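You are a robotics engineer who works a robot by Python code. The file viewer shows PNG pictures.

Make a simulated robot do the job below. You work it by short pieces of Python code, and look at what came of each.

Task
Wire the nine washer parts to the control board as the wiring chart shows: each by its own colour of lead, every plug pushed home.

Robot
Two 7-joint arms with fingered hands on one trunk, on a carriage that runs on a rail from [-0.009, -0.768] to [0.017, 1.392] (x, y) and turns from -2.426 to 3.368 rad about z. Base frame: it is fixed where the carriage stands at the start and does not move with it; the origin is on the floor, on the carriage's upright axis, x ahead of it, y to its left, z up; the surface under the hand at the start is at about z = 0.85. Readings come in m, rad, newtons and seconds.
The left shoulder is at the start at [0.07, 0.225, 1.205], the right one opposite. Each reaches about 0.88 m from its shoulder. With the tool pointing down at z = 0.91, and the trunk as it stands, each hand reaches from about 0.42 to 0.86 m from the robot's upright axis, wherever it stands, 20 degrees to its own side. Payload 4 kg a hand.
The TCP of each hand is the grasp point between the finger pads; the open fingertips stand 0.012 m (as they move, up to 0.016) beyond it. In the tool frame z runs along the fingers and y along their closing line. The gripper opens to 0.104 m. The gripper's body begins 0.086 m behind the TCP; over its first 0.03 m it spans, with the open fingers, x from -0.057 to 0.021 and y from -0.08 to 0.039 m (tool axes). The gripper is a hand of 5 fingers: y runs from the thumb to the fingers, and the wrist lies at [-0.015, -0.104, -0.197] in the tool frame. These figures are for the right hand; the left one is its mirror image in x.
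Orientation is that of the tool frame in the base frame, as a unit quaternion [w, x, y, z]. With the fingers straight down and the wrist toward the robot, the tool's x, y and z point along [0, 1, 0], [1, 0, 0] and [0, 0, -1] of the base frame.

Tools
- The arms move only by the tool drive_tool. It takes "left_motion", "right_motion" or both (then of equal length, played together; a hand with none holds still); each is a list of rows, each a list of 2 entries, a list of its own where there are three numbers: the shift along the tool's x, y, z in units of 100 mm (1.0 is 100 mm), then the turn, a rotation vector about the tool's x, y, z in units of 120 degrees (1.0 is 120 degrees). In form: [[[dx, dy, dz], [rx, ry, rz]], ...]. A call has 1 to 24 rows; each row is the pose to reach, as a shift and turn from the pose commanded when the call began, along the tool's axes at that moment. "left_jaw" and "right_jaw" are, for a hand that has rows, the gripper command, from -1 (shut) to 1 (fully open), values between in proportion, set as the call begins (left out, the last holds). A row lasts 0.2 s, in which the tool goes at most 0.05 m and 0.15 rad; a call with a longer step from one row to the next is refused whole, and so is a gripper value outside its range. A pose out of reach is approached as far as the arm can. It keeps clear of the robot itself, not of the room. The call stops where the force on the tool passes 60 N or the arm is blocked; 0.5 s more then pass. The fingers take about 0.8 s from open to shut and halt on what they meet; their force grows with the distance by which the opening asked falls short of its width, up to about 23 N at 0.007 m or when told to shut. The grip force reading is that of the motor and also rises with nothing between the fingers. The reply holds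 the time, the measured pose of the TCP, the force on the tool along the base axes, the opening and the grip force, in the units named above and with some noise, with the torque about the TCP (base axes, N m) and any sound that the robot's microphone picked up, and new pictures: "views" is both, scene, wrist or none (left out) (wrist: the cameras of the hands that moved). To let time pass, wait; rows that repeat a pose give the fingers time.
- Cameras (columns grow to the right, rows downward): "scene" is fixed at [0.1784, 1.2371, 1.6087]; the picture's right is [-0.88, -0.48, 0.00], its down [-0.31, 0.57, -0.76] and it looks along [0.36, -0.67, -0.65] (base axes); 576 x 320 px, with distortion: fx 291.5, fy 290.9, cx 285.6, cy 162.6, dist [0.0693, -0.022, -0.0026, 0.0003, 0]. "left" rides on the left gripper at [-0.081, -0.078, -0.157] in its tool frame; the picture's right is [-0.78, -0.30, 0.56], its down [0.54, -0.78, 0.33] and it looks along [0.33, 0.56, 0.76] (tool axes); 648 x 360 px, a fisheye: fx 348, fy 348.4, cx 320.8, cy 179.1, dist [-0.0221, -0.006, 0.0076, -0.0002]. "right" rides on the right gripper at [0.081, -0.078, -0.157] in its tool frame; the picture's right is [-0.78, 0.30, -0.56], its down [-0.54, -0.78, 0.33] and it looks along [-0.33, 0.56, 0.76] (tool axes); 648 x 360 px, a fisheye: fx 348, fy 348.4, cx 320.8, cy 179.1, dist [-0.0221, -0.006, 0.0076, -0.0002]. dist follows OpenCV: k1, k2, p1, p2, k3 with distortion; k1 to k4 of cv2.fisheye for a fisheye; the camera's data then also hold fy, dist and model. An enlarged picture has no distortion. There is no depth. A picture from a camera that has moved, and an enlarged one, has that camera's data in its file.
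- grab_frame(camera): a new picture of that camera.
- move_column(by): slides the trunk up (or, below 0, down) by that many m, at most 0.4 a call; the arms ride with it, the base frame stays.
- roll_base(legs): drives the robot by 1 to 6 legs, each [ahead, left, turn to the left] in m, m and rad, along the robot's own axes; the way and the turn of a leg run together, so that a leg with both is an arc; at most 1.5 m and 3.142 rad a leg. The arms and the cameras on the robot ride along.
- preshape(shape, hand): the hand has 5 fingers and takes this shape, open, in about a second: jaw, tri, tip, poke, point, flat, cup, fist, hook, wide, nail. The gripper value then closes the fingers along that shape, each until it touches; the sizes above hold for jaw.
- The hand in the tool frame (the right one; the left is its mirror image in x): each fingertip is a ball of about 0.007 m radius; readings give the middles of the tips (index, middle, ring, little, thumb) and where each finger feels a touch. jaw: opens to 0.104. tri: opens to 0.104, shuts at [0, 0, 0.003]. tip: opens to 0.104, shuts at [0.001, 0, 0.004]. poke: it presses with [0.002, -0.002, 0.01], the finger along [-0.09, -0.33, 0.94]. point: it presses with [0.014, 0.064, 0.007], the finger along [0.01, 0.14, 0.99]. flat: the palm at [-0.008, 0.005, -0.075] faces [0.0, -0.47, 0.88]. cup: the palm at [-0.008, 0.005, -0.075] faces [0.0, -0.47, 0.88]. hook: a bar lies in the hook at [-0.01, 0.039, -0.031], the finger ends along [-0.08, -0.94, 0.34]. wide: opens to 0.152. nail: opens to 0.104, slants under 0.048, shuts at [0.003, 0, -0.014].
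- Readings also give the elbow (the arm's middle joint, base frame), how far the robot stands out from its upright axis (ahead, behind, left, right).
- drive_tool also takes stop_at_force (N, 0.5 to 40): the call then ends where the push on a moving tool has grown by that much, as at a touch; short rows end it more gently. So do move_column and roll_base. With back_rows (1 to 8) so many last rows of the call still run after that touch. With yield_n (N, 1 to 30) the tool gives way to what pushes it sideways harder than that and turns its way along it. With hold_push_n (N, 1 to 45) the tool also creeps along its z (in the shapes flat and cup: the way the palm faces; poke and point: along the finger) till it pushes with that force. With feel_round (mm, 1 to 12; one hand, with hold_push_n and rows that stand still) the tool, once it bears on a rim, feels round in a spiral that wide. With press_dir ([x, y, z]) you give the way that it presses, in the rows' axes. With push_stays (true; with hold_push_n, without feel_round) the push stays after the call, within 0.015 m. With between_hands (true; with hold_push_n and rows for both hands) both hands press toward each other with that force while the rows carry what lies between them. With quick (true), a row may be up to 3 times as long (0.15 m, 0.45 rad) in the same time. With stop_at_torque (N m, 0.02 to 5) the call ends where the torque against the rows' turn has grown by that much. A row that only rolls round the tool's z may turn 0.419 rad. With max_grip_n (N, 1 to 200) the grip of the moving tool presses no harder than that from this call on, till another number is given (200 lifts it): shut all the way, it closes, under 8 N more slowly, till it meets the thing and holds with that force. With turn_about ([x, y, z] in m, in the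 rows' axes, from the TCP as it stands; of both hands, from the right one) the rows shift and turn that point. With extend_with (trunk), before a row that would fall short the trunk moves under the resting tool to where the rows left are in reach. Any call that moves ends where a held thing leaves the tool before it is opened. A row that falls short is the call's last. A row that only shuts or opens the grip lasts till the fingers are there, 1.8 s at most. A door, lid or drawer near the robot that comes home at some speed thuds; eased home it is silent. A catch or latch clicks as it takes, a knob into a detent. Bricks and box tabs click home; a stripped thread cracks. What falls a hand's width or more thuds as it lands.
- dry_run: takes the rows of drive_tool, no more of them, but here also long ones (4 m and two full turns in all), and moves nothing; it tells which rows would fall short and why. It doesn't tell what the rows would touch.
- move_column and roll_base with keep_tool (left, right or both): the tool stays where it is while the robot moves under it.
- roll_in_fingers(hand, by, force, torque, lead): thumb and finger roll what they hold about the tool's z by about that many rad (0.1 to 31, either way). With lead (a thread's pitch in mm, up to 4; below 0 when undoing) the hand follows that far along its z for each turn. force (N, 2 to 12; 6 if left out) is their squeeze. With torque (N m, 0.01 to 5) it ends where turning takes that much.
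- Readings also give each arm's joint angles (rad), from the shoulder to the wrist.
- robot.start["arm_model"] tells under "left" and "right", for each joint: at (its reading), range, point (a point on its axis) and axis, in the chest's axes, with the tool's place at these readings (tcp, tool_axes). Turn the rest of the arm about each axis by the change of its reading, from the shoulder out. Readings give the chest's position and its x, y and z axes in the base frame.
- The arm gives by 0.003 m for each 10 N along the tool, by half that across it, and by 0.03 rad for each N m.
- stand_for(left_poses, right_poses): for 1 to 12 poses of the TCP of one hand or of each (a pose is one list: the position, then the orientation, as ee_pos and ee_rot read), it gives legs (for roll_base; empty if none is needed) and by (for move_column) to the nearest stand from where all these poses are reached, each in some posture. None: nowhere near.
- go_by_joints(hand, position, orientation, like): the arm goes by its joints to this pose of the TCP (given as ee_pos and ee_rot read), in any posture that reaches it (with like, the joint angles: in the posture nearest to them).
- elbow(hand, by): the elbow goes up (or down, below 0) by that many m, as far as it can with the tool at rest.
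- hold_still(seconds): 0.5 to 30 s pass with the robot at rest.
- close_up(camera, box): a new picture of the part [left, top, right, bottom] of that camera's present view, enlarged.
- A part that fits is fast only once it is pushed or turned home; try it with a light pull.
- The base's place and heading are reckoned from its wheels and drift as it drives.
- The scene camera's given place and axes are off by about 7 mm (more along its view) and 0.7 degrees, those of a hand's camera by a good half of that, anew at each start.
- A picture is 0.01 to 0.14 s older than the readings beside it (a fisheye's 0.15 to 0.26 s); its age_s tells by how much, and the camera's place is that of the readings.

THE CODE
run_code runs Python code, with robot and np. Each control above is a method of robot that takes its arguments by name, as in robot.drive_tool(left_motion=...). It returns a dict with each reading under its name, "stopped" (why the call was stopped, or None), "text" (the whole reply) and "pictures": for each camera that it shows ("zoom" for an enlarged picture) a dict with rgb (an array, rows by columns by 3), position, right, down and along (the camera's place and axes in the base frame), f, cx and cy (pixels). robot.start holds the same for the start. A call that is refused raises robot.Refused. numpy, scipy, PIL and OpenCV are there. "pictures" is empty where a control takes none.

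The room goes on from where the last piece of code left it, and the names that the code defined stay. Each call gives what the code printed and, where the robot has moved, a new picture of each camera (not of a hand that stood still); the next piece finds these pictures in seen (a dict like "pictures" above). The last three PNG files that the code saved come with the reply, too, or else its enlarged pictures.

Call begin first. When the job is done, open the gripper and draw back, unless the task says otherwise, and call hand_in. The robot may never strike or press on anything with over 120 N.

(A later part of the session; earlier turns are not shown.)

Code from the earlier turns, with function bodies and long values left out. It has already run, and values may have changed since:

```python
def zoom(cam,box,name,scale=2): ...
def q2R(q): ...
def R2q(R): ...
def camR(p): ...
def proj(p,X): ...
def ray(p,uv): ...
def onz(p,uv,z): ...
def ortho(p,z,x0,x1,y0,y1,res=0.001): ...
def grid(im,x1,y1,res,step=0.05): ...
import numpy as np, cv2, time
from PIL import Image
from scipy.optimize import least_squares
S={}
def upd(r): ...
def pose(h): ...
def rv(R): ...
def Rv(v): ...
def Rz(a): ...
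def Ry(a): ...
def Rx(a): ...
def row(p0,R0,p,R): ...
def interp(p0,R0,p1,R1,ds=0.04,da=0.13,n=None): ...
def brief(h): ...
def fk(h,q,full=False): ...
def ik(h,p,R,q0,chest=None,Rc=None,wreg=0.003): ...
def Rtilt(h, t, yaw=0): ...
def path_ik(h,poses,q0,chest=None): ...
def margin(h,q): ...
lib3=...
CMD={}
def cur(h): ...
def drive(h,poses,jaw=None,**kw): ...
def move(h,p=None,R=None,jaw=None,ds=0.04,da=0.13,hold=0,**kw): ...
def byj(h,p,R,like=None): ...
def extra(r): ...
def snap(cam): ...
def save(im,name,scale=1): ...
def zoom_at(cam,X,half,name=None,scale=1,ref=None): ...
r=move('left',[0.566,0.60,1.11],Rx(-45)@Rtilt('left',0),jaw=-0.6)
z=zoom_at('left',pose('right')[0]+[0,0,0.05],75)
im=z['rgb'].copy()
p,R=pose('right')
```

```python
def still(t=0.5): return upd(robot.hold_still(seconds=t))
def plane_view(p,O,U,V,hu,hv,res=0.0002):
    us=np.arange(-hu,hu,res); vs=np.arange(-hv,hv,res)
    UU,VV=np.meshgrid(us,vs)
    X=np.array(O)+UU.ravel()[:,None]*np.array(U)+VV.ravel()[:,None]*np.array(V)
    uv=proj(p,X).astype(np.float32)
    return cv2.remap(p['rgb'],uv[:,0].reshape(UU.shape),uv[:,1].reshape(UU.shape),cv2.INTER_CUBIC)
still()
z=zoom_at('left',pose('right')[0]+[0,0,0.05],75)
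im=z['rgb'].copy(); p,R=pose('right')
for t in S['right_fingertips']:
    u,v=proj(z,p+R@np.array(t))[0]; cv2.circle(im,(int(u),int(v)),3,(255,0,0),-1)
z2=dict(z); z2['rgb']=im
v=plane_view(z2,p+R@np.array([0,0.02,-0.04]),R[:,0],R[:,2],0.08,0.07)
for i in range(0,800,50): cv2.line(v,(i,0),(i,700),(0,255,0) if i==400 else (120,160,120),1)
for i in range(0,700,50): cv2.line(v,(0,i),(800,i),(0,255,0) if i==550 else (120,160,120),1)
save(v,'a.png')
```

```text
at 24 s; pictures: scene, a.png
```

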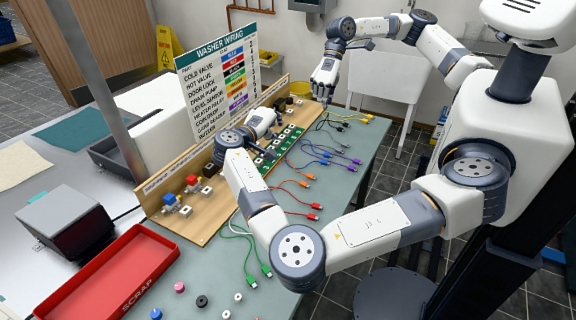

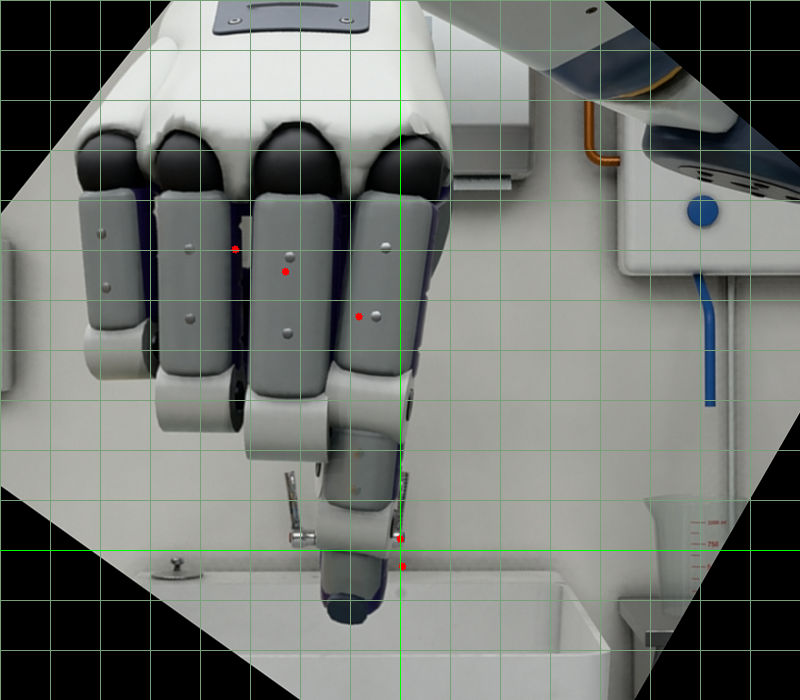

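```python
lib4=r'''
CAMT={'right':np.array([0.081,-0.078,-0.157]),'left':np.array([-0.081,-0.078,-0.157])}
def hand_pts(h,p,R):
    s=1 if h=='right' else -1
    T=np.array([[0,0,0.012],[-0.055,0.035,-0.035],[-0.058,0.03,-0.09],[0.02,0.04,-0.08],[0.02,-0.05,-0.07],[0.1,-0.078,-0.157],[0.081,-0.1,-0.157],[-0.015,-0.104,-0.197]])*[s,1,1]
    return p+T@R.T
def check_path(h,targets,q0=None,start=None,verbose=True):
    q=np.array(S[h+'_joint angles'] if q0 is None else q0); p0,R0=cur(h) if start is None else start; ok=True
    for p,R in targets:
        for pp,RR in interp(p0,R0,p,R,0.08,0.3):
            q,e=ik(h,pp,RR,q)
        p0,R0=p,R
        H=hand_pts(h,p,R)
        if verbose: print(p,'err %.4f marg %.2f zmin %.3f xmax %.3f'%(e,margin(h,q).min(),H[:,2].min(),H[:,0].max()),q.round(2))
        ok&=e<0.004
    return ok
'''
exec(lib4)
print('pole',onz(seen['scene'],[[135,172]],0.85), 'chart', onz(seen['scene'],[[175,57],[257,23]],1.2))
def calposes(h):
    s=1 if h=='right' else -1; out=[]
    for t,yaw,roll,X,d in [(0,0,0,(0.73,0.46),0.30),(0,-25,0,(0.73,0.46),0.30),(20,-25,-15,(0.73,0.42),0.30),(25,0,0,(0.73,0.42),0.30),(40,0,-15,(0.73,0.50),0.32),
                         (35,20,-10,(0.73,0.50),0.32),(15,25,0,(0.73,0.5),0.30),(10,10,15,(0.73,0.5),0.32),(-10,0,0,(0.73,0.46),0.33),(-25,0,0,(0.73,0.46),0.33),(-20,-20,10,(0.73,0.42),0.33)]:
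        R=Rx(roll*s)@Rtilt(h,t,yaw*s)
        dt=np.array([-0.33*s,0.56,0.76])+0.42*np.array([0.78*s,-0.30,0.56])+0.15*np.array([0.54*s,0.78,-0.33]); dt/=np.linalg.norm(dt)
        y=X[1] if h=='right' else 0.92-X[1]
        dd=d
        while True:
            p=np.array([X[0],y,0.88])-R@(CAMT[h]+dd*dt)
            if hand_pts(h,p,R)[:,2].min()>0.99: break
            dd+=0.01
        out.append((p,R))
    return out
for h in('right','left'):
    print(h); check_path(h,calposes(h))
```

```text
pole [[1.0778 0.7781 0.85  ]] chart [[ 1.0409  0.4883  1.2   ]
 [ 1.0102 -0.0143  1.2   ]]
right
[0.8346 0.3723 1.0074] err 0.2800 marg 0.09 zmin 0.995 xmax 0.893 [ 1.58  0.08 -1.63  0.12 -0.87  1.39  1.58]
[0.7878 0.3363 1.0074] err 0.0538 marg 0.09 zmin 0.995 xmax 0.853 [ 1.58  0.13 -1.7   0.12 -0.84  1.28  1.91]
[0.7551 0.365  1.0298] err 0.0000 marg 0.52 zmin 1.019 xmax 0.806 [ 1.84  0.36 -2.02  1.06 -1.31  0.83  2.48]
[0.78   0.3474 1.0153] err 0.0000 marg 0.65 zmin 1.004 xmax 0.815 [ 1.58  0.4  -1.61  0.68 -0.94  1.04  1.54]
[0.7333 0.461  1.0538] err 0.0000 marg 0.68 zmin 1.045 xmax 0.753 [ 1.81  0.38 -1.88  1.27 -1.44  0.72  2.17]
[0.7742 0.4565 1.047 ] err 0.0000 marg 0.55 zmin 1.037 xmax 0.786 [ 1.62  0.17 -1.55  0.58 -1.04  1.16  1.3 ]
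[0.8266 0.4649 1.0046] err 0.2578 marg 0.09 zmin 0.993 xmax 0.852 [ 1.56 -0.03 -1.61  0.12 -0.85  1.39  1.16]
[0.825  0.3858 1.007 ] err 0.2222 marg 0.09 zmin 0.996 xmax 0.866 [ 1.52  0.13 -1.5   0.12 -0.72  1.4   1.27]
[0.8596 0.3623 1.004 ] err 0.4286 marg 0.09 zmin 0.992 xmax 0.932 [ 1.57  0.09 -1.6   0.12 -0.9   1.45  1.66]
[0.9087 0.3371 1.0038] err 0.6819 marg 0.09 zmin 0.993 xmax 1.006 [ 1.57  0.13 -1.63  0.12 -0.85  1.54  1.77]
[0.8502 0.2042 1.0069] err 0.4726 marg 0.09 zmin 0.996 xmax 0.941 [ 1.54  0.35 -1.61  0.12 -0.67  1.51  1.84]
left
[0.8346 0.5477 1.0074] err 0.2901 marg 0.09 zmin 0.995 xmax 0.893 [ 1.57 -0.05 -1.56  0.12 -0.95  1.31  1.68]
[0.7878 0.5837 1.0074] err 0.0536 marg 0.09 zmin 0.995 xmax 0.853 [ 1.58 -0.02 -1.65  0.12 -0.93  1.21  2.04]
[0.7551 0.555  1.0298] err 0.0000 marg 0.40 zmin 1.019 xmax 0.806 [ 1.8   0.15 -1.99  0.93 -1.36  0.86  2.61]
[0.78   0.5726 1.0153] err 0.0000 marg 0.64 zmin 1.004 xmax 0.815 [ 1.57  0.23 -1.6   0.67 -1.04  0.97  1.69]
[0.7333 0.459  1.0538] err 0.0000 marg 0.53 zmin 1.045 xmax 0.753 [ 1.8   0.13 -1.88  1.1  -1.47  0.73  2.27]
[0.7742 0.4635 1.047 ] err 0.0018 marg 0.10 zmin 1.037 xmax 0.786 [ 1.62 -0.19 -1.5   0.14 -1.07  1.2   1.23]
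[0.8266 0.4551 1.0046] err 0.2965 marg 0.09 zmin 0.993 xmax 0.852 [ 1.55 -0.16 -1.49  0.12 -0.98  1.29  1.26]
[0.825  0.5342 1.007 ] err 0.2213 marg 0.09 zmin 0.996 xmax 0.866 [ 1.51 -0.01 -1.37  0.12 -0.86  1.3   1.35]
[0.8596 0.5577 1.004 ] err 0.4342 marg 0.09 zmin 0.992 xmax 0.932 [ 1.56 -0.03 -1.47  0.12 -1.02  1.38  1.76]
[0.9087 0.5829 1.0038] err 0.6778 marg 0.09 zmin 0.993 xmax 1.006 [ 1.56  0.02 -1.52  0.12 -0.93  1.47  1.87]
[0.8502 0.7158 1.0069] err 0.4148 marg 0.09 zmin 0.996 xmax 0.941 [ 1.52  0.23 -1.41  0.12 -0.85  1.46  1.93]
at 24 s; pictures: none, as the robot has not moved
```

```python
lib5=r'''
MASKP={'right':np.array([(272,275),(280,248),(298,200),(395,100),(445,103),(580,225),(648,222),(648,360),(452,360),(420,305),(345,325)],np.int32),
       'left':np.array([(352,285),(345,255),(330,215),(300,160),(235,120),(185,120),(55,235),(0,235),(0,360),(185,360),(215,305),(290,322)],np.int32)}
def visible(h,uv,m=10):
    return np.array([(m<u<648-m) and (m<v<360-m) and cv2.pointPolygonTest(MASKP[h],(float(u),float(v)),True)<-m for u,v in uv])
'''
exec(lib5)
NOM={}
for h in('right','left'):
    pic=snap(h); p,R=pose(h)
    NOM[h]=(R.T@(pic['position']-p),R.T@camR(pic),{k:pic[k] for k in('f','fy','cx','cy','dist','model')})
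    print(NOM[h][0],NOM[h][1])
def virt(h,p,R):
    t,Rc,K=NOM[h]; Rw=R@Rc; d=dict(K); d.update(position=p+R@t,right=Rw[:,0],down=Rw[:,1],along=Rw[:,2]); return d
SOCK0=np.array([[0.695+0.0005*i,0.279+0.045*i,0.881] for i in range(9)][::-1]+[[0.767+0.0012*i,0.06+0.1*i,0.879] for i in range(9)][::-1])
def sample(h,n=14,seed=1):
    s=1 if h=='right' else -1; rng=np.random.default_rng(seed); out=[]
    qref=[1.4,0.5,-1.6,1.3,-1.1,0.9,1.9]
    tilts=list(np.linspace(-30,58,n)); tries=0
    while tilts and tries<6000:
        tries+=1; t=tilts[0]
        R=Rx(rng.uniform(-25,25))@Rtilt(h,t,s*rng.uniform(-50,25))
        p=np.array([rng.uniform(0.5,0.74),0.51-s*rng.uniform(-0.02,0.3),rng.uniform(0.99,1.12)])
        H=hand_pts(h,p,R)
        if H[:,2].min()<0.985 or H[:,0].max()>0.8: continue
        v=virt(h,p,R); vis=visible(h,proj(v,SOCK0)); d=SOCK0-v['position']; dist=np.linalg.norm(d,axis=1)
        good=vis&(dist<0.42)&(-d[:,2]/dist>0.45)
        if good.sum()<(7 if t>-5 else 4): continue
        q,e=ik(h,p,R,qref)
        if e>0.002 or margin(h,q).min()<0.3: continue
        out.append((p,R)); tilts.pop(0)
    return out
CP={h:sample(h) for h in('right','left')}
for h in CP: print(h,len(CP[h])); check_path(h,CP[h])
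```

```text
[ 0.0799 -0.0787 -0.1581] [[-0.7757 -0.5358 -0.3336]
 [ 0.2985 -0.7772  0.5541]
 [-0.5561  0.3301  0.7628]]
[-0.0802 -0.0796 -0.1561] [[-0.7754  0.5355  0.3347]
 [-0.2963 -0.7764  0.5561]
 [ 0.5577  0.3321  0.7608]]
right 14
[0.6791 0.4151 1.0013] err 0.0000 marg 0.49 zmin 0.991 xmax 0.776 [ 1.58  0.25 -1.7   0.56 -0.83  1.37  2.51]
[0.6849 0.2259 1.0194] err 0.0000 marg 0.39 zmin 1.008 xmax 0.767 [ 1.69  0.67 -1.78  0.89 -0.97  1.21  2.61]
[0.7039 0.3022 1.0161] err 0.0000 marg 0.44 zmin 1.006 xmax 0.788 [ 1.49  0.47 -1.51  0.48 -0.67  1.4   2.15]
[0.6772 0.4118 1.0287] err 0.0000 marg 0.67 zmin 1.017 xmax 0.755 [ 1.53  0.54 -1.56  0.99 -0.78  1.06  2.33]
[0.7225 0.2549 1.0298] err 0.0000 marg 0.50 zmin 1.018 xmax 0.792 [ 1.57  0.52 -1.56  0.53 -0.81  1.35  1.97]
[0.7069 0.3998 1.0093] err 0.0000 marg 0.64 zmin 0.997 xmax 0.769 [ 1.6   0.54 -1.67  1.08 -0.99  0.88  2.36]
[0.7369 0.3396 1.065 ] err 0.0000 marg 0.74 zmin 1.054 xmax 0.792 [ 1.8   0.36 -1.83  0.86 -1.19  1.18  2.18]
[0.6577 0.4132 1.0572] err 0.0000 marg 0.70 zmin 1.046 xmax 0.684 [ 1.73  0.44 -1.66  1.1  -1.02  1.3   1.7 ]
[0.6987 0.4373 1.021 ] err 0.0000 marg 0.97 zmin 1.011 xmax 0.729 [ 1.47  0.57 -1.48  1.16 -0.89  0.88  1.61]
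[0.721  0.4489 1.0196] err 0.0000 marg 0.39 zmin 1.010 xmax 0.758 [ 1.81  0.35 -1.95  1.3  -1.61  0.75  2.61]
[0.6691 0.3555 1.0503] err 0.0000 marg 1.03 zmin 1.041 xmax 0.676 [ 1.51  0.79 -1.45  1.36 -0.94  0.98  1.33]
[0.7315 0.2892 1.0498] err 0.0000 marg 0.76 zmin 1.041 xmax 0.754 [ 1.64  0.85 -1.67  1.5  -1.63  0.57  2.24]
[0.6979 0.3855 1.0978] err 0.0000 marg 1.12 zmin 1.078 xmax 0.707 [ 1.24  0.78 -1.09  1.39 -0.87  0.79  1.14]
[0.693  0.3208 1.0693] err 0.0000 marg 0.68 zmin 1.063 xmax 0.703 [ 1.38  0.87 -1.32  1.79 -2.18  0.81  2.28]
left 14
[0.6791 0.6049 1.0013] err 0.0000 marg 0.46 zmin 0.992 xmax 0.776 [ 1.46  0.31 -1.54  0.5  -0.64  1.39  2.34]
[0.6849 0.7941 1.0194] err 0.0000 marg 0.60 zmin 1.009 xmax 0.767 [ 1.48  0.68 -1.52  0.64 -0.64  1.34  2.37]
[0.7039 0.7178 1.0161] err 0.0000 marg 0.58 zmin 1.005 xmax 0.788 [ 1.68  0.42 -1.78  0.7  -1.01  1.31  2.43]
[0.7084 0.5968 1.0314] err 0.0000 marg 0.36 zmin 1.021 xmax 0.780 [ 1.5   0.57 -1.56  1.05 -0.78  0.81  2.64]
[0.6772 0.6082 1.0287] err 0.0000 marg 0.36 zmin 1.017 xmax 0.747 [ 1.79  0.38 -1.86  1.1  -1.16  1.08  2.65]
[0.7318 0.617  1.0174] err 0.0000 marg 0.53 zmin 1.005 xmax 0.795 [ 1.66  0.42 -1.74  0.95 -1.07  0.92  2.47]
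[0.7225 0.7651 1.0298] err 0.0000 marg 0.77 zmin 1.018 xmax 0.780 [ 1.74  0.64 -1.8   1.06 -1.18  1.02  2.24]
[0.681  0.6953 1.0628] err 0.0000 marg 0.44 zmin 1.053 xmax 0.733 [ 1.92  0.56 -1.93  1.39 -1.47  1.04  2.56]
[0.7369 0.6804 1.065 ] err 0.0000 marg 1.00 zmin 1.054 xmax 0.781 [ 1.55  0.71 -1.5   1.16 -0.98  0.79  2.  ]
[0.6987 0.5827 1.021 ] err 0.0000 marg 0.85 zmin 1.011 xmax 0.722 [ 1.69  0.46 -1.72  1.26 -1.3   0.92  1.92]
[0.721  0.5711 1.0196] err 0.0000 marg 0.32 zmin 1.010 xmax 0.751 [ 1.57  0.61 -1.7   1.46 -1.74  0.4   2.68]
[0.6277 0.5095 1.0686] err 0.0000 marg 0.82 zmin 1.060 xmax 0.636 [ 1.82  0.42 -1.73  1.58 -1.51  0.93  2.1 ]
[0.6691 0.6645 1.0503] err 0.0000 marg 0.99 zmin 1.043 xmax 0.678 [ 1.42  0.88 -1.39  1.52 -1.03  0.79  1.23]
[0.6979 0.6345 1.0978] err 0.0000 marg 1.03 zmin 1.091 xmax 0.707 [ 1.61  0.74 -1.49  1.48 -1.27  0.84  1.4 ]
at 24 s; pictures: none, as the robot has not moved
```

```python
PARK={'left':lambda:(np.array([0.45,S['robot x, y, heading'][1]+0.36,1.13]),Rtilt('left',10)),'right':lambda:(np.array([0.45,S['robot x, y, heading'][1]-0.36,1.13]),Rtilt('right',10))}
def park(h):
    p,R=PARK[h](); p0,R0=cur(h)
    if p0[2]<1.05: move(h,[p0[0],p0[1],1.06])
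    return move(h,p,R)
CAL={'right':[],'left':[]}
def runcal(h):
    for p,R in CP[h]:
        r=move(h,p,R); r=still(0.6)
        pic=snap(h); uv=proj(pic,SOCK0); vis=visible(h,uv); zs={}
        for i in np.where(vis)[0]:
            if np.linalg.norm(SOCK0[i]-pic['position'])<0.5: zs[i]=zoom_at(h,SOCK0[i],54,ref=pic)
        pm,Rm=pose(h)
        CAL[h].append(dict(pic=pic,zs=zs,p=pm,R=Rm,cmd=(p,R),q=S[h+'_joint angles']))
        print(len(zs),(pm-p)*1000,np.degrees(rv(R.T@Rm)).round(2),Rm.T@(pic['position']-pm),np.round(S[h+'_joint angles'],2),S['chest position'][2])
t0=time.time()
park('left'); runcal('right'); print(time.time()-t0)
```

```text
4 [-2.8642  1.2991  4.1655] [-0.08 -0.07  0.03] [ 0.0808 -0.0768 -0.1561] [ 1.59  0.26 -1.71  0.6  -0.82  1.36  2.52] 1.2042
9 [0.5499 0.1135 2.8878] [ 0.07 -0.29 -0.11] [ 0.0817 -0.0773 -0.156 ] [ 1.7   0.67 -1.78  0.88 -0.97  1.22  2.61] 1.2042
8 [2.704  1.5558 2.9774] [0.23 0.15 0.02] [ 0.0812 -0.0778 -0.1562] [ 1.5   0.44 -1.51  0.43 -0.66  1.42  2.14] 1.2044
6 [-0.2234  0.989   3.6225] [ 0.1  -0.06 -0.09] [ 0.0804 -0.0768 -0.157 ] [ 1.56  0.53 -1.62  0.99 -0.73  1.05  2.31] 1.2063
10 [-0.4264  1.8254  0.218 ] [ 0.15 -0.06  0.  ] [ 0.0809 -0.078  -0.1572] [ 1.58  0.52 -1.6   0.54 -0.77  1.34  1.96] 1.2063
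10 [-1.1229  2.3471  2.3368] [-0.13  0.15  0.01] [ 0.0799 -0.0782 -0.1558] [ 1.61  0.53 -1.7   1.08 -0.95  0.86  2.35] 1.2058
11 [-0.1027  1.7283  1.6447] [-0.13 -0.05  0.03] [ 0.0825 -0.0776 -0.1573] [ 1.81  0.36 -1.86  0.86 -1.17  1.16  2.18] 1.2058
7 [1.1345 1.7805 0.9054] [ 0.33  0.23 -0.05] [ 0.0828 -0.079  -0.1564] [ 1.74  0.43 -1.68  1.09 -1.    1.3   1.69] 1.2058
10 [ 1.0877  2.2857 -0.1798] [ 0.06  0.08 -0.27] [ 0.0814 -0.0771 -0.1586] [ 1.48  0.56 -1.5   1.16 -0.88  0.87  1.6 ] 1.207
11 [0.3875 1.6135 1.34  ] [ 0.08 -0.1  -0.13] [ 0.0813 -0.0787 -0.1567] [ 1.89  0.31 -2.09  1.3  -1.5   0.66  2.6 ] 1.2053
11 [2.9522 1.4721 0.3222] [ 0.15 -0.05 -0.11] [ 0.0813 -0.0789 -0.1579] [ 1.58  0.79 -1.56  1.35 -0.86  0.94  1.28] 1.204
8 [3.8727 0.2015 0.2841] [-0.15 -0.24 -0.27] [ 0.0819 -0.0779 -0.1567] [ 1.82  0.8  -1.98  1.48 -1.46  0.41  2.2 ] 1.2058
9 [0.1034 1.1548 1.4174] [-0.12  0.05  0.07] [ 0.08   -0.0781 -0.1563] [ 1.35  0.8  -1.28  1.39 -0.7   0.73  1.05] 1.2058
10 [-0.3053  1.1474  1.2318] [ 0.06  0.05 -0.16] [ 0.082  -0.0784 -0.1555] [ 1.87  0.84 -1.97  1.78 -2.15  0.53  2.58] 1.2028
211.97092247009277
at 58 s; pictures: scene, right, left, 192_zoom.png, 193_zoom.png, 194_zoom.png
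```

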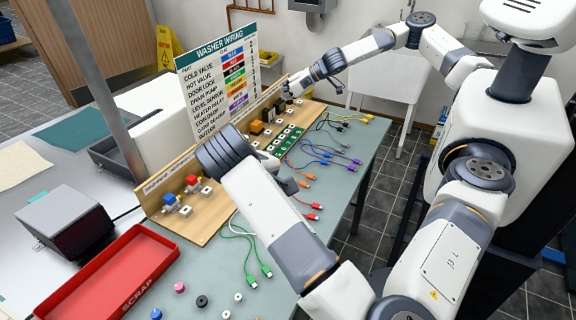

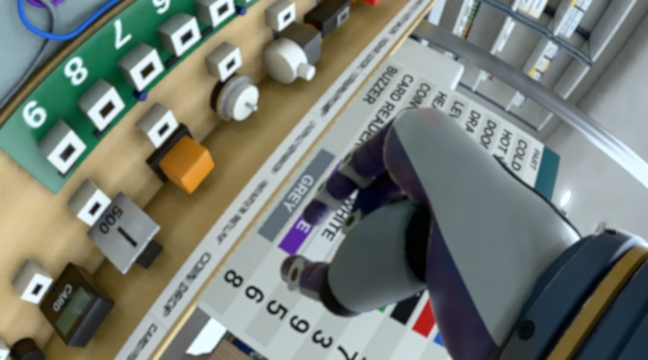

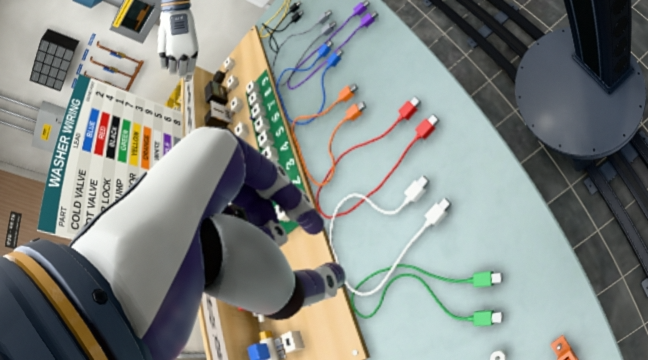

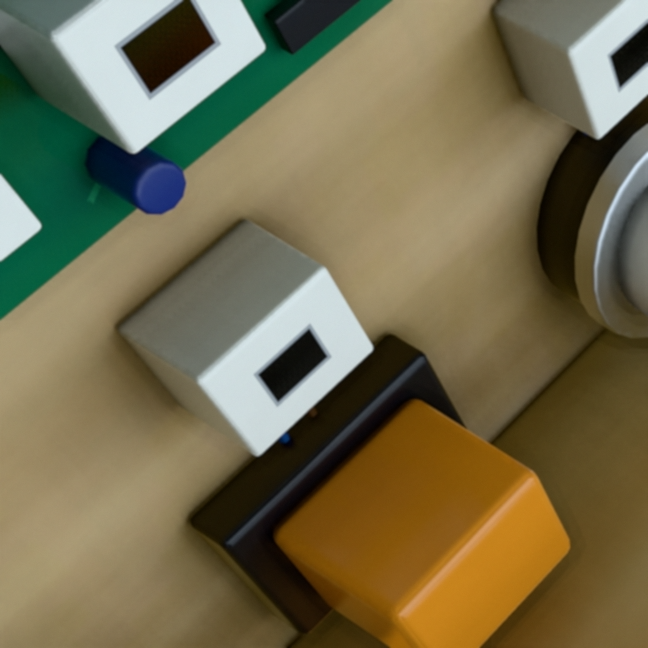

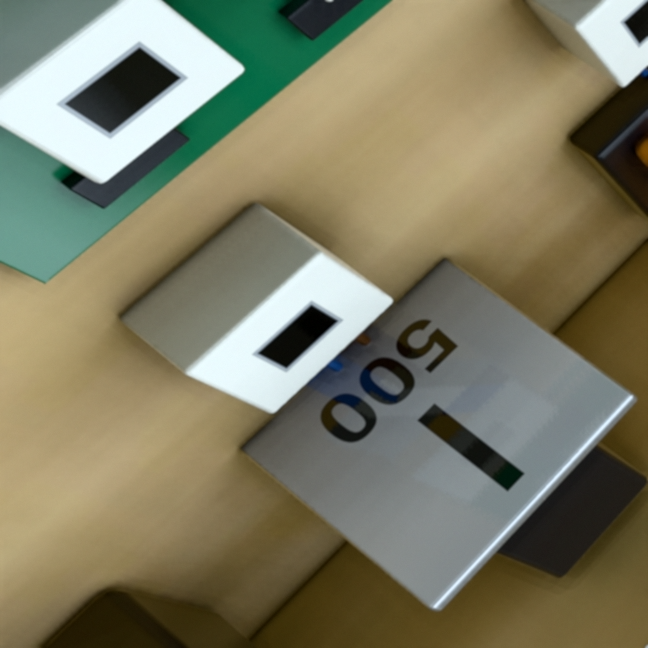

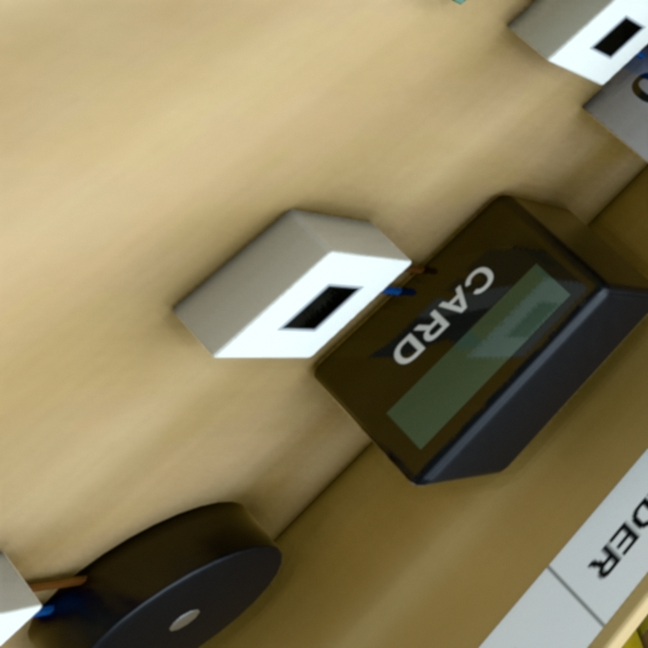

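```python
park('right'); runcal('left'); park('left')
def find_hole(z,X,rad=0.03,res=0.0002,dbg=False):
    """hole centre on the plane z=X[2]; returns point, size, angle"""
    v=plane_view(z,X,[0,-1,0],[-1,0,0],rad,rad,res); g=cv2.GaussianBlur(v.astype(np.float32).mean(2),(0,0),0.8)
    best=None
    for fr in(0.6,0.75):
        hi=np.percentile(g,97); m=(g>hi*fr).astype(np.uint8)
        cs,hier=cv2.findContours(m,cv2.RETR_CCOMP,cv2.CHAIN_APPROX_NONE)
        if hier is None: continue
        for c,hh in zip(cs,hier[0]):
            if hh[3]<0: continue
            (cx,cy),(w,h_),a=cv2.minAreaRect(c); A=cv2.contourArea(c)*res*res*1e6
            L,W=max(w,h_)*res*1e3,min(w,h_)*res*1e3
            if not(10.5<L<17 and 4<W<10 and A>0.85*L*W): continue
            M=cv2.moments(c); cx,cy=M['m10']/M['m00'],M['m01']/M['m00']
            d=np.hypot(cx-rad/res,cy-rad/res)
            if best is None or d<best[0]-5: best=(d,cx,cy,L,W)
    if best is None: return (None,v) if dbg else None
    d,cx,cy,L,W=best
    P=np.array(X)+np.array([-(cy*res-rad),-(cx*res-rad),0])
    return ((P,L,W),v) if dbg else (P,L,W)
OBS=[]
for h in CAL:
    for k,c in enumerate(CAL[h]):
        for i,z in c['zs'].items():
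            f=find_hole(z,SOCK0[i])
            if f is not None and np.linalg.norm(f[0]-SOCK0[i])<0.022:
                d=f[0]-z['position']; d/=np.linalg.norm(d)
                OBS.append((h,k,i,camR(z).T@d,f[1],f[2]))
print(len(OBS),sum(len(c['zs']) for h in CAL for c in CAL[h]),np.median([o[4] for o in OBS]),np.median([o[5] for o in OBS]))
f,v=find_hole(CAL['left'][6]['zs'][4],SOCK0[4],dbg=True); print(f); save(v,'a.png',2)
```

```text
5 [ 0.3358 -2.9991  0.5655] [-0.06 -0.22  0.19] [-0.0798 -0.0777 -0.1566] [ 1.43  0.29 -1.39  0.48 -0.78  1.42  2.35] 1.2057
6 [-0.9501  0.0865  2.3878] [-0.08 -0.2   0.32] [-0.0801 -0.0768 -0.1575] [ 1.43  0.67 -1.36  0.62 -0.78  1.38  2.39] 1.2057
7 [ 1.004  -0.2558  1.3774] [-0.09  0.12 -0.12] [-0.0819 -0.0781 -0.158 ] [ 1.62  0.42 -1.61  0.7  -1.15  1.35  2.45] 1.2057
9 [-0.7268 -0.7944  0.1638] [-0.32 -0.21 -0.01] [-0.0807 -0.0768 -0.1568] [ 1.42  0.56 -1.39  1.05 -0.94  0.86  2.7 ] 1.2057
9 [ 0.0766 -0.689   0.0225] [-0.26 -0.17  0.26] [-0.0807 -0.0772 -0.157 ] [ 1.7   0.39 -1.69  1.09 -1.3   1.16  2.67] 1.2057
12 [1.1649 1.3176 1.0083] [-0.18 -0.18  0.07] [-0.081  -0.0777 -0.1566] [ 1.58  0.42 -1.57  0.94 -1.23  0.99  2.5 ] 1.2057
7 [-1.1264 -0.0254 -0.482 ] [-0.19 -0.33 -0.02] [-0.0805 -0.0768 -0.1548] [ 1.64  0.65 -1.61  1.06 -1.32  1.09  2.26] 1.2057
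9 [ 0.0239 -0.3184  0.4195] [-0.08 -0.06  0.18] [-0.0827 -0.0763 -0.1561] [ 1.82  0.58 -1.77  1.38 -1.58  1.13  2.56] 1.204
10 [ 0.7973 -0.3283 -1.0553] [-0.07  0.13 -0.18] [-0.0812 -0.0778 -0.1558] [ 1.48  0.7  -1.37  1.16 -1.09  0.82  2.04] 1.204
13 [1.8877 0.7143 0.6202] [-0.36  0.06 -0.03] [-0.0809 -0.0776 -0.156 ] [ 1.61  0.46 -1.59  1.24 -1.39  0.99  1.92] 1.2057
12 [ 0.0875 -2.1135 -0.36  ] [-0.37 -0.1   0.03] [-0.08  -0.08  -0.156] [ 1.52  0.61 -1.63  1.46 -1.75  0.43  2.64] 1.2042
13 [-0.6391  1.273   0.3931] [-0.03  0.33 -0.06] [-0.0805 -0.0765 -0.1548] [ 1.77  0.43 -1.69  1.58 -1.55  0.95  2.1 ] 1.2089
10 [1.3522 3.3279 0.4222] [ 0.13  0.18 -0.1 ] [-0.0822 -0.0779 -0.1563] [ 1.39  0.88 -1.36  1.52 -1.05  0.8   1.22] 1.2089
11 [ 1.2034  3.5452 -0.3826] [-0.07  0.23 -0.2 ] [-0.0806 -0.0775 -0.1566] [ 1.58  0.74 -1.45  1.48 -1.28  0.85  1.38] 1.2089
213 257 13.600000000000001 9.600000000000001
Traceback (most recent call last):
  File "code13", line 32, in <module>
    f,v=find_hole(CAL['left'][6]['zs'][4],SOCK0[4],dbg=True); print(f); save(v,'a.png',2)
                  ~~~~~~~~~~~~~~~~~~~~^^^
KeyError: 4
at 94 s; pictures: scene, right, 369_zoom.png, 370_zoom.png, 371_zoom.png
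```

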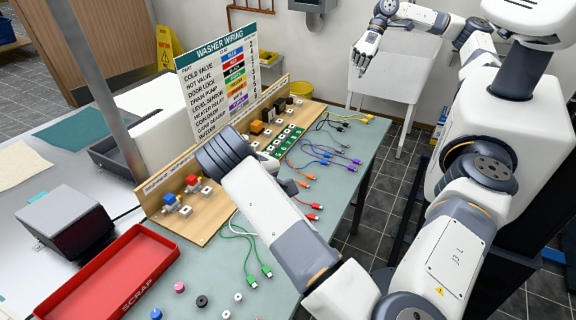

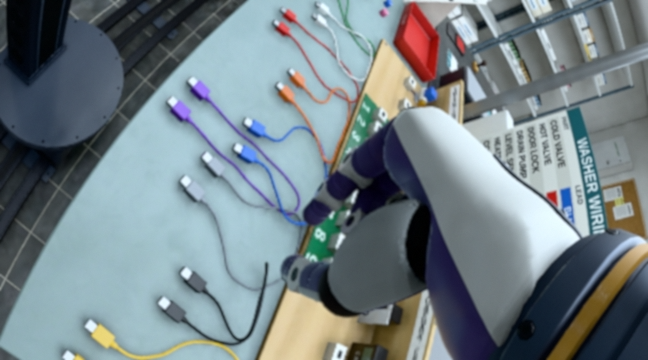

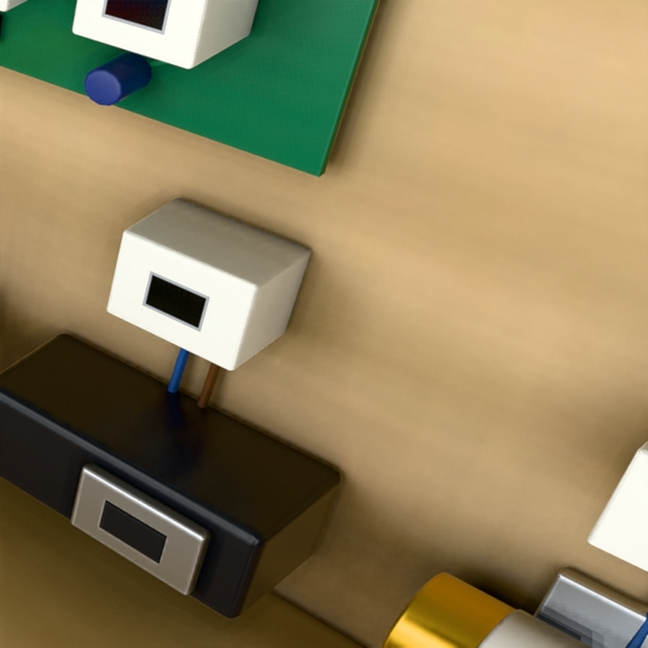

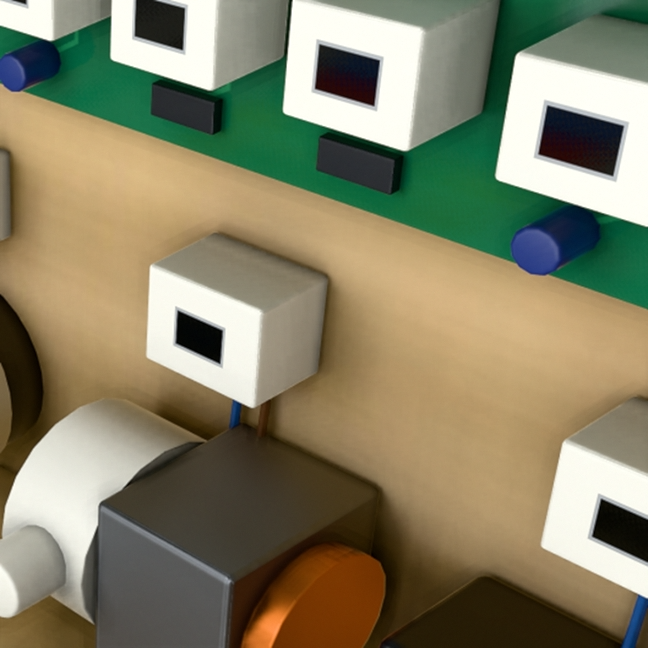

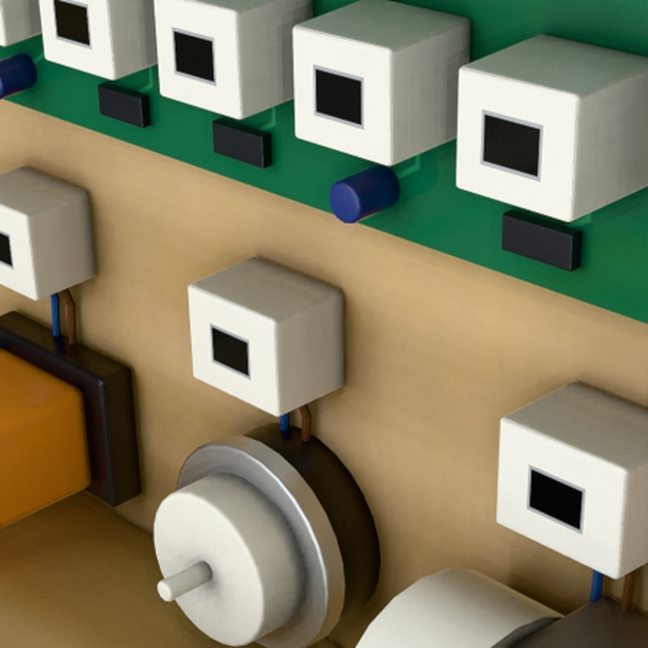

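```python
def find_hole(z,X,rad=0.03,res=0.0002,dbg=False):
    v=plane_view(z,X,[0,-1,0],[-1,0,0],rad,rad,res); g=cv2.GaussianBlur(v.astype(np.float32).mean(2),(0,0),0.8)
    best=None
    for fr in(0.45,0.6,0.85):
        hi=np.percentile(g,97); m=(g>hi*fr).astype(np.uint8)
        cs,hier=cv2.findContours(m,cv2.RETR_CCOMP,cv2.CHAIN_APPROX_NONE)
        if hier is None: continue
        for c,hh in zip(cs,hier[0]):
            if hh[3]<0: continue
            (cx,cy),(w,h_),a=cv2.minAreaRect(c); A=cv2.contourArea(c)*res*res*1e6
            L,W=max(w,h_)*res*1e3,min(w,h_)*res*1e3
            if not(10.5<L<17.5 and 6<W<13 and A>0.88*L*W): continue
            M=cv2.moments(c); cx,cy=M['m10']/M['m00'],M['m01']/M['m00']
            d=np.hypot(cx-rad/res,cy-rad/res)
            if best is None or d<best[0]-10: best=(d,cx,cy,L,W)
    if best is None: return (None,v) if dbg else None
    d,cx,cy,L,W=best
    P=np.array(X)+np.array([-(cy*res-rad),-(cx*res-rad),0])
    return ((P,L,W),v) if dbg else (P,L,W)
OBS=[]
for h in CAL:
    for k,c in enumerate(CAL[h]):
        for i,z in c['zs'].items():
            f=find_hole(z,SOCK0[i])
            if f is not None and np.linalg.norm(f[0]-SOCK0[i])<0.022:
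                d=f[0]-z['position']; d/=np.linalg.norm(d)
                OBS.append((h,k,i,camR(z).T@d,f[1],f[2]))
print(len(OBS),np.median([o[4] for o in OBS]),np.median([o[5] for o in OBS]))
def ba(mode):
    def cam(h,k):
        c=CAL[h][k]
        if mode=='pic': return c['pic']['position'],camR(c['pic'])
        p,R=(c['p'],c['R']) if mode=='tcp' else c['cmd']
        return p+R@CAMT[h],R@NOM[h][1]
    C={(h,k):cam(h,k) for h in CAL for k in range(len(CAL[h]))}
    def f(x):
        M={'right':x[0:6],'left':x[6:12]}; dR={h:Rv(M[h][3:]) for h in M}; X=SOCK0+x[12:].reshape(-1,3); out=[]
        for h,k,i,d,_,_ in OBS:
            p,R=C[h,k]; pc=p+R@M[h][:3]; dw=R@dR[h]@d; e=X[i]-pc; out.append(e-dw*(e@dw))
        return np.r_[np.ravel(out)*1000,x[12:]*1.0]
    s=least_squares(f,np.zeros(12+54),loss='soft_l1',f_scale=0.7)
    e=s.fun[:-54].reshape(-1,3); n=np.linalg.norm(e,axis=1)
    print(mode,'median',np.median(n),'rms',np.sqrt((n**2).mean()),'R',s.x[:3]*1000,np.degrees(s.x[3:6]),'L',s.x[6:9]*1000,np.degrees(s.x[9:12]))
    return s,e
res={m:ba(m) for m in('pic','tcp','cmd')}
s,e=res['pic']; print(SOCK0+s.x[12:].reshape(-1,3))
for h in CAL:
    for k in range(14):
        ix=[j for j,o in enumerate(OBS) if o[0]==h and o[1]==k]
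        if ix: print(h,k,len(ix),e[ix].mean(0).round(2),e[ix].std(0).round(2))
o=OBS[150]; f,v=find_hole(CAL[o[0]][o[1]]['zs'][o[2]],SOCK0[o[2]],dbg=True); print(f); save(v,'a.png',2)
```

```text
234 13.399996948242189 9.399998474121094
pic median 0.6973968294714027 rms 5.949194539494896 R [5.9419 0.4794 4.0422] [-0.5286 -0.2387 -0.2905] L [ 1.7691 -1.9975 -8.337 ] [ 0.5474  0.138  -0.2327]
tcp median 0.6733964465912274 rms 6.023690803471059 R [4.0165 1.1188 2.9699] [-0.3084  0.1747 -0.3982] L [ 4.9217  0.3278 -8.7208] [ 0.9317 -0.3276 -0.1679]
cmd median 1.1503327184565388 rms 5.771345031726602 R [ 3.4854 -0.6404  4.5262] [-0.3974  0.0569 -0.479 ] L [ 5.5879 -1.2294 -8.874 ] [ 0.8755 -0.253   0.0391]
[[0.6944 0.6283 0.8903]
 [0.6938 0.5836 0.8904]
 [0.6934 0.5391 0.8904]
 [0.6929 0.4942 0.8902]
 [0.6924 0.4495 0.89  ]
 [0.692  0.4046 0.8897]
 [0.6913 0.3595 0.8896]
 [0.6906 0.3145 0.8896]
 [0.6895 0.2694 0.8903]
 [0.7718 0.8468 0.8821]
 [0.7695 0.7466 0.8841]
 [0.7693 0.6473 0.8841]
 [0.7683 0.5479 0.884 ]
 [0.767  0.4483 0.8842]
 [0.766  0.3485 0.8838]
 [0.7648 0.2484 0.8833]
 [0.7717 0.1437 0.8752]
 [0.767  0.06   0.879 ]]
right 0 4 [-0.07  0.16  0.11] [0.09 0.17 0.1 ]
right 1 9 [-0.11 -0.43 -0.22] [0.24 0.17 0.05]
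right 2 8 [0.4  0.24 0.16] [0.12 0.15 0.18]
right 3 6 [-0.77 -0.02 -0.25] [0.08 0.1  0.09]
right 4 10 [ 0.26 -0.04  0.09] [0.21 0.13 0.11]
right 5 10 [0.31 0.74 0.51] [0.1  0.17 0.26]
right 6 11 [ 0.65 -0.13  0.14] [0.23 0.13 0.12]
right 7 7 [0.87 1.69 0.54] [0.1  0.11 0.32]
right 8 10 [-0.26 -0.19 -0.4 ] [0.12 0.09 0.1 ]
right 9 11 [-0.32 -0.27 -0.41] [0.18 0.3  0.31]
right 10 11 [-0.07 -0.26 -0.33] [0.14 0.14 0.14]
right 11 8 [-0.27  0.01 -0.26] [0.13 0.15 0.14]
right 12 9 [-0.4  -0.48 -0.85] [0.12 0.14 0.12]
right 13 10 [0.47 0.33 0.54] [0.14 0.1  0.22]
left 0 5 [-0.28 -0.21  0.06] [0.23 0.16 0.2 ]
left 1 6 [-0.1  -0.31  0.17] [0.12 0.14 0.14]
left 2 7 [-0.42  0.1  -0.17] [0.19 0.34 0.22]
left 3 9 [ 0.01  0.24 -0.2 ] [0.24 0.16 0.2 ]
left 4 9 [ 0.5   0.64 -0.01] [0.21 0.21 0.28]
left 5 12 [-0.02 -0.73  0.27] [0.28 0.4  0.15]
left 6 7 [-1.06  0.25 -0.49] [0.13 0.36 0.1 ]
left 7 9 [1.28 0.32 0.52] [0.2  0.48 0.21]
left 8 10 [ 0.06 -0.1   0.06] [0.14 0.2  0.23]
left 9 9 [-0.19  0.99 -0.6 ] [0.1  0.22 0.24]
left 10 10 [-0.22 -0.4  -0.  ] [0.21 0.24 0.19]
left 11 7 [0.56 1.12 0.15] [0.07 0.2  0.22]
left 12 4 [-13.1  -19.15  16.87] [0.32 3.79 0.51]
left 13 6 [ -7.97 -18.62  15.17] [3.58 9.71 6.75]
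(array([0.7688, 0.3552, 0.879 ]), 12.799998474121095, 9.199998474121093)
at 94 s; pictures: a.png
```

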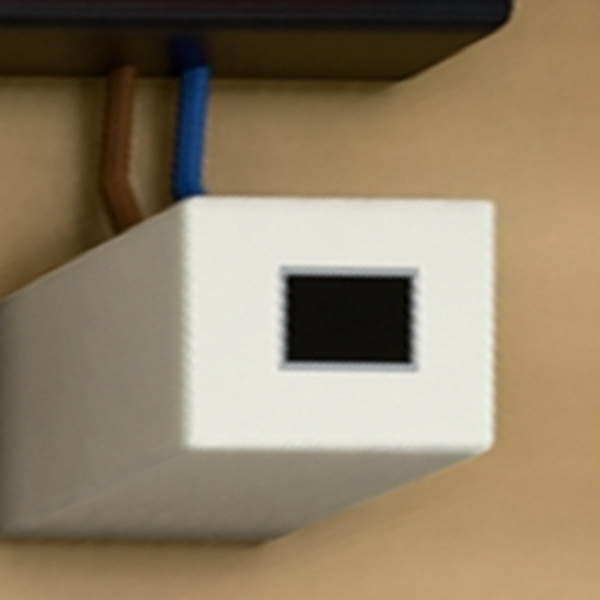

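```python
MNT={'right':res['pic'][0].x[0:6],'left':res['pic'][0].x[6:12]}
def fix(h,z):
    z=dict(z); R=camR(z); m=MNT[h]; z['position']=z['position']+R@m[:3]; R=R@Rv(m[3:]); z['right'],z['down'],z['along']=R[:,0],R[:,1],R[:,2]; return z
SOCK0=np.array([[0.6944-0.00055*i,0.6283-0.045*i,0.890] for i in range(9)]+[[0.7715-0.0012*i,0.8468-0.1*i,0.884] for i in range(9)])
OBS=[]
for h in CAL:
    for k,c in enumerate(CAL[h]):
        for i,z in c['zs'].items():
            z=fix(h,z); f=find_hole(z,SOCK0[i],rad=0.02)
            if f is not None and np.linalg.norm(f[0]-SOCK0[i])<0.006:
                d=f[0]-z['position']; d/=np.linalg.norm(d)
                OBS.append((h,k,i,camR(z).T@d,f[1],f[2]))
print(len(OBS),np.median([o[4] for o in OBS]),np.median([o[5] for o in OBS]))
def ba(mode):
    def cam(h,k):
        c=CAL[h][k]; a=(c['pic']['position'],camR(c['pic'])); b=(c['p']+c['R']@CAMT[h],c['R']@NOM[h][1])
        if mode=='pic': return a
        if mode=='tcp': return b
        return (a[0]+b[0])/2,a[1]@Rv(rv(a[1].T@b[1])/2)
    C={(h,k):cam(h,k) for h in CAL for k in range(len(CAL[h]))}
    def f(x):
        M={'right':x[0:6],'left':x[6:12]}; dR={h:Rv(M[h][3:]) for h in M}; X=SOCK0+x[12:].reshape(-1,3); out=[]
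        for h,k,i,d,_,_ in OBS:
            p,R=C[h,k]; pc=p+R@M[h][:3]; dw=R@dR[h]@d; e=X[i]-pc; out.append(e-dw*(e@dw))
        return np.r_[np.ravel(out)*1000,x[12:]*30.0]
    s=least_squares(f,np.zeros(12+54),loss='soft_l1',f_scale=1.0)
    e=s.fun[:-54].reshape(-1,3); n=np.linalg.norm(e,axis=1)
    print(mode,'median %.2f rms %.2f'%(np.median(n),np.sqrt((n**2).mean())),'R',s.x[:3]*1000,np.degrees(s.x[3:6]),'L',s.x[6:9]*1000,np.degrees(s.x[9:12]))
    return s,e
res={m:ba(m) for m in('pic','tcp','avg')}
s,e=res['avg']; print(SOCK0+s.x[12:].reshape(-1,3))
# how do the readings scatter at rest?
A=[];B=[]
for i in range(6):
    still(1.0); pic=snap('right'); p,R=pose('right'); A.append(np.r_[p*1000,np.degrees(rv(R@Rtilt('right',10).T))]); B.append(np.r_[pic['position']*1000,np.degrees(rv(camR(pic)@(Rtilt('right',10)@NOM['right'][1]).T))])
print(np.array(A).round(2)); print(np.array(B).round(2))
save(np.zeros((8,8,3),np.uint8),'a.png')
```

```text
257 13.199996948242188 9.2
pic median 0.67 rms 0.83 R [5.7292 0.2664 4.134 ] [-0.5527 -0.2932 -0.2694] L [ 1.5669 -3.1527 -8.573 ] [ 0.4207  0.2554 -0.1389]
tcp median 0.61 rms 0.78 R [3.6942 1.2305 2.9142] [-0.2864  0.1528 -0.3344] L [ 4.0354 -0.8314 -8.6966] [ 0.7775 -0.1042 -0.1439]
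avg median 0.46 rms 0.58 R [4.6946 0.8212 3.4984] [-0.4056 -0.0635 -0.3069] L [ 2.8076 -1.7377 -8.7529] [ 0.6293  0.0685 -0.1515]
[[0.6937 0.6283 0.8903]
 [0.6932 0.5834 0.8903]
 [0.6927 0.5386 0.8904]
 [0.6922 0.4937 0.8903]
 [0.6916 0.4488 0.8903]
 [0.6911 0.4038 0.8903]
 [0.6905 0.3589 0.8902]
 [0.69   0.3139 0.8902]
 [0.6893 0.269  0.8905]
 [0.7699 0.8463 0.8851]
 [0.7687 0.7473 0.8852]
 [0.7688 0.6474 0.8841]
 [0.7677 0.5476 0.8841]
 [0.7665 0.4478 0.8842]
 [0.7652 0.348  0.8843]
 [0.7638 0.2479 0.8843]
 [0.7683 0.1449 0.8784]
 [0.7619 0.0468 0.884 ]]
[[ 449.3   155.7  1131.3    -0.12    0.02    0.1 ]
 [ 449.2   155.6  1131.3    -0.12    0.02    0.1 ]
 [ 449.2   155.6  1131.3    -0.12    0.02    0.1 ]
 [ 449.2   155.6  1131.3    -0.12    0.02    0.1 ]
 [ 449.2   155.6  1131.3    -0.12    0.02    0.1 ]
 [ 449.2   155.6  1131.3    -0.12    0.02    0.1 ]]
[[ 343.2    77.5  1271.6    -0.01   -0.03    0.08]
 [ 343.1    77.5  1271.6    -0.01   -0.04    0.07]
 [ 343.1    77.5  1271.6    -0.01   -0.04    0.07]
 [ 343.1    77.5  1271.6    -0.01   -0.04    0.07]
 [ 343.1    77.5  1271.6    -0.01   -0.04    0.08]
 [ 343.1    77.5  1271.6    -0.01   -0.04    0.08]]
at 100 s; pictures: scene, a.png
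```

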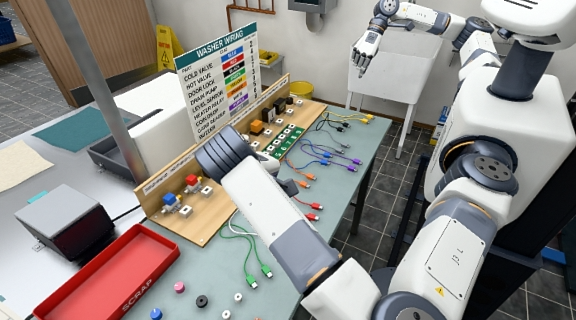

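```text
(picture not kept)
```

```python
MNT={'right':res['avg'][0].x[0:6].copy(),'left':res['avg'][0].x[6:12].copy()}
PORT={i+1:np.array([0.6937-0.00054*i,0.6285-0.04497*i,0.8903]) for i in range(9)}
PN=['cold','hot','door','drain','level','heater','coin','card','buzzer']
PART={n:np.array([0.7712-0.0012*j,0.8477-0.1*j,0.8842]) for j,n in enumerate(PN)}
SK={**PORT,**PART}; BYAW=-0.69
lib6=r'''
def camtrue(h,p,R):
    Rc=R@NOM[h][1]; m=MNT[h]; return p+R@CAMT[h]+Rc@m[:3], Rc@Rv(m[3:])
def setcam(z,pc,Rc):
    z=dict(z); z['position']=pc; z['right'],z['down'],z['along']=Rc[:,0],Rc[:,1],Rc[:,2]; return z
def view(h,wait=0.5):
    """calibrated frame; also best estimate of tool pose in ['tp']"""
    if wait: still(wait)
    pic=snap(h); p,R=pose(h)
    a=(pic['position'],camR(pic)); b=(p+R@CAMT[h],R@NOM[h][1])
    pc=(a[0]+b[0])/2; Rc=a[1]@Rv(rv(a[1].T@b[1])/2)
    Rt=Rc@np.linalg.inv(NOM[h][1]); U,_,Vt=np.linalg.svd(Rt); Rt=U@Vt; pt=pc-Rt@CAMT[h]
    v=setcam(pic,*camtrue(h,pt,Rt)); v['tp']=(pt,Rt); v['h']=h; v['tips']=np.array(S[h+'_fingertips']); return v
def zm(v,X,half=54):
    u,w=proj(v,X)[0]
    u=np.clip(u,half,648-half); w=np.clip(w,half,360-half)
    z=robot.close_up(camera=v['h'],box=[int(u-half),int(w-half),int(u+half),int(w+half)])['pictures']['zoom']
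    z=setcam(z,v['position'],camR(v)); z['tp']=v['tp']; z['h']=v['h']; z['tips']=v['tips']; return z
def nopic(): save(np.zeros((4,4,3),np.uint8),'n.png')
def hcat(ims,H=None):
    H=H or max(i.shape[0] for i in ims)
    return np.hstack([cv2.resize(i,(int(i.shape[1]*H/i.shape[0]),H),interpolation=cv2.INTER_AREA) for i in ims])
'''
exec(lib6)
X=np.array([0.49,0.503,0.856]); PV=[]
for p,R in [(X+[0.0,0.0,0.075],Rtilt('right',-30)),(X+[0.05,0.0,0.09],Rtilt('right',20)),(X+[0.03,0.03,0.08],Rx(20)@Rtilt('right',-10))]:
    check_path('right',[(p,R)])
    move('right',p+[0,0,0.06],R,jaw=-0.25); move('right',p,R)
    v=view('right'); print(proj(v,X),brief('right')); PV.append(zm(v,X))
save(hcat([z['rgb'] for z in PV]),'a.png')
```

```text
[0.49  0.503 0.931] err 0.0000 marg 0.63 zmin 0.921 xmax 0.601 [ 1.57  0.38 -1.94  1.29 -0.59  1.11  2.28]
[[304.0759 279.8155]] right p=[0.4892 0.5037 0.9316] F=[ 0.4 -0.4 -0.4] w=0.0362 gf=0.1
[0.54  0.503 0.946] err 0.0000 marg 0.09 zmin 0.935 xmax 0.580 [ 2.08  0.31 -2.48  1.84 -1.01  0.08  2.44]
[[161.4529 196.1211]] right p=[0.5418 0.5032 0.9466] F=[ 0.  -0.3 -0.8] w=0.0362 gf=0.1
[0.52  0.533 0.936] err 0.0000 marg 0.81 zmin 0.925 xmax 0.593 [ 1.43  0.54 -1.75  1.47 -0.64  0.77  1.98]
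[[203.4364 315.1209]] right p=[0.5206 0.5333 0.9352] F=[-0.2 -0.4  0.4] w=0.0362 gf=0.0
at 111 s; pictures: scene, right, a.png
```

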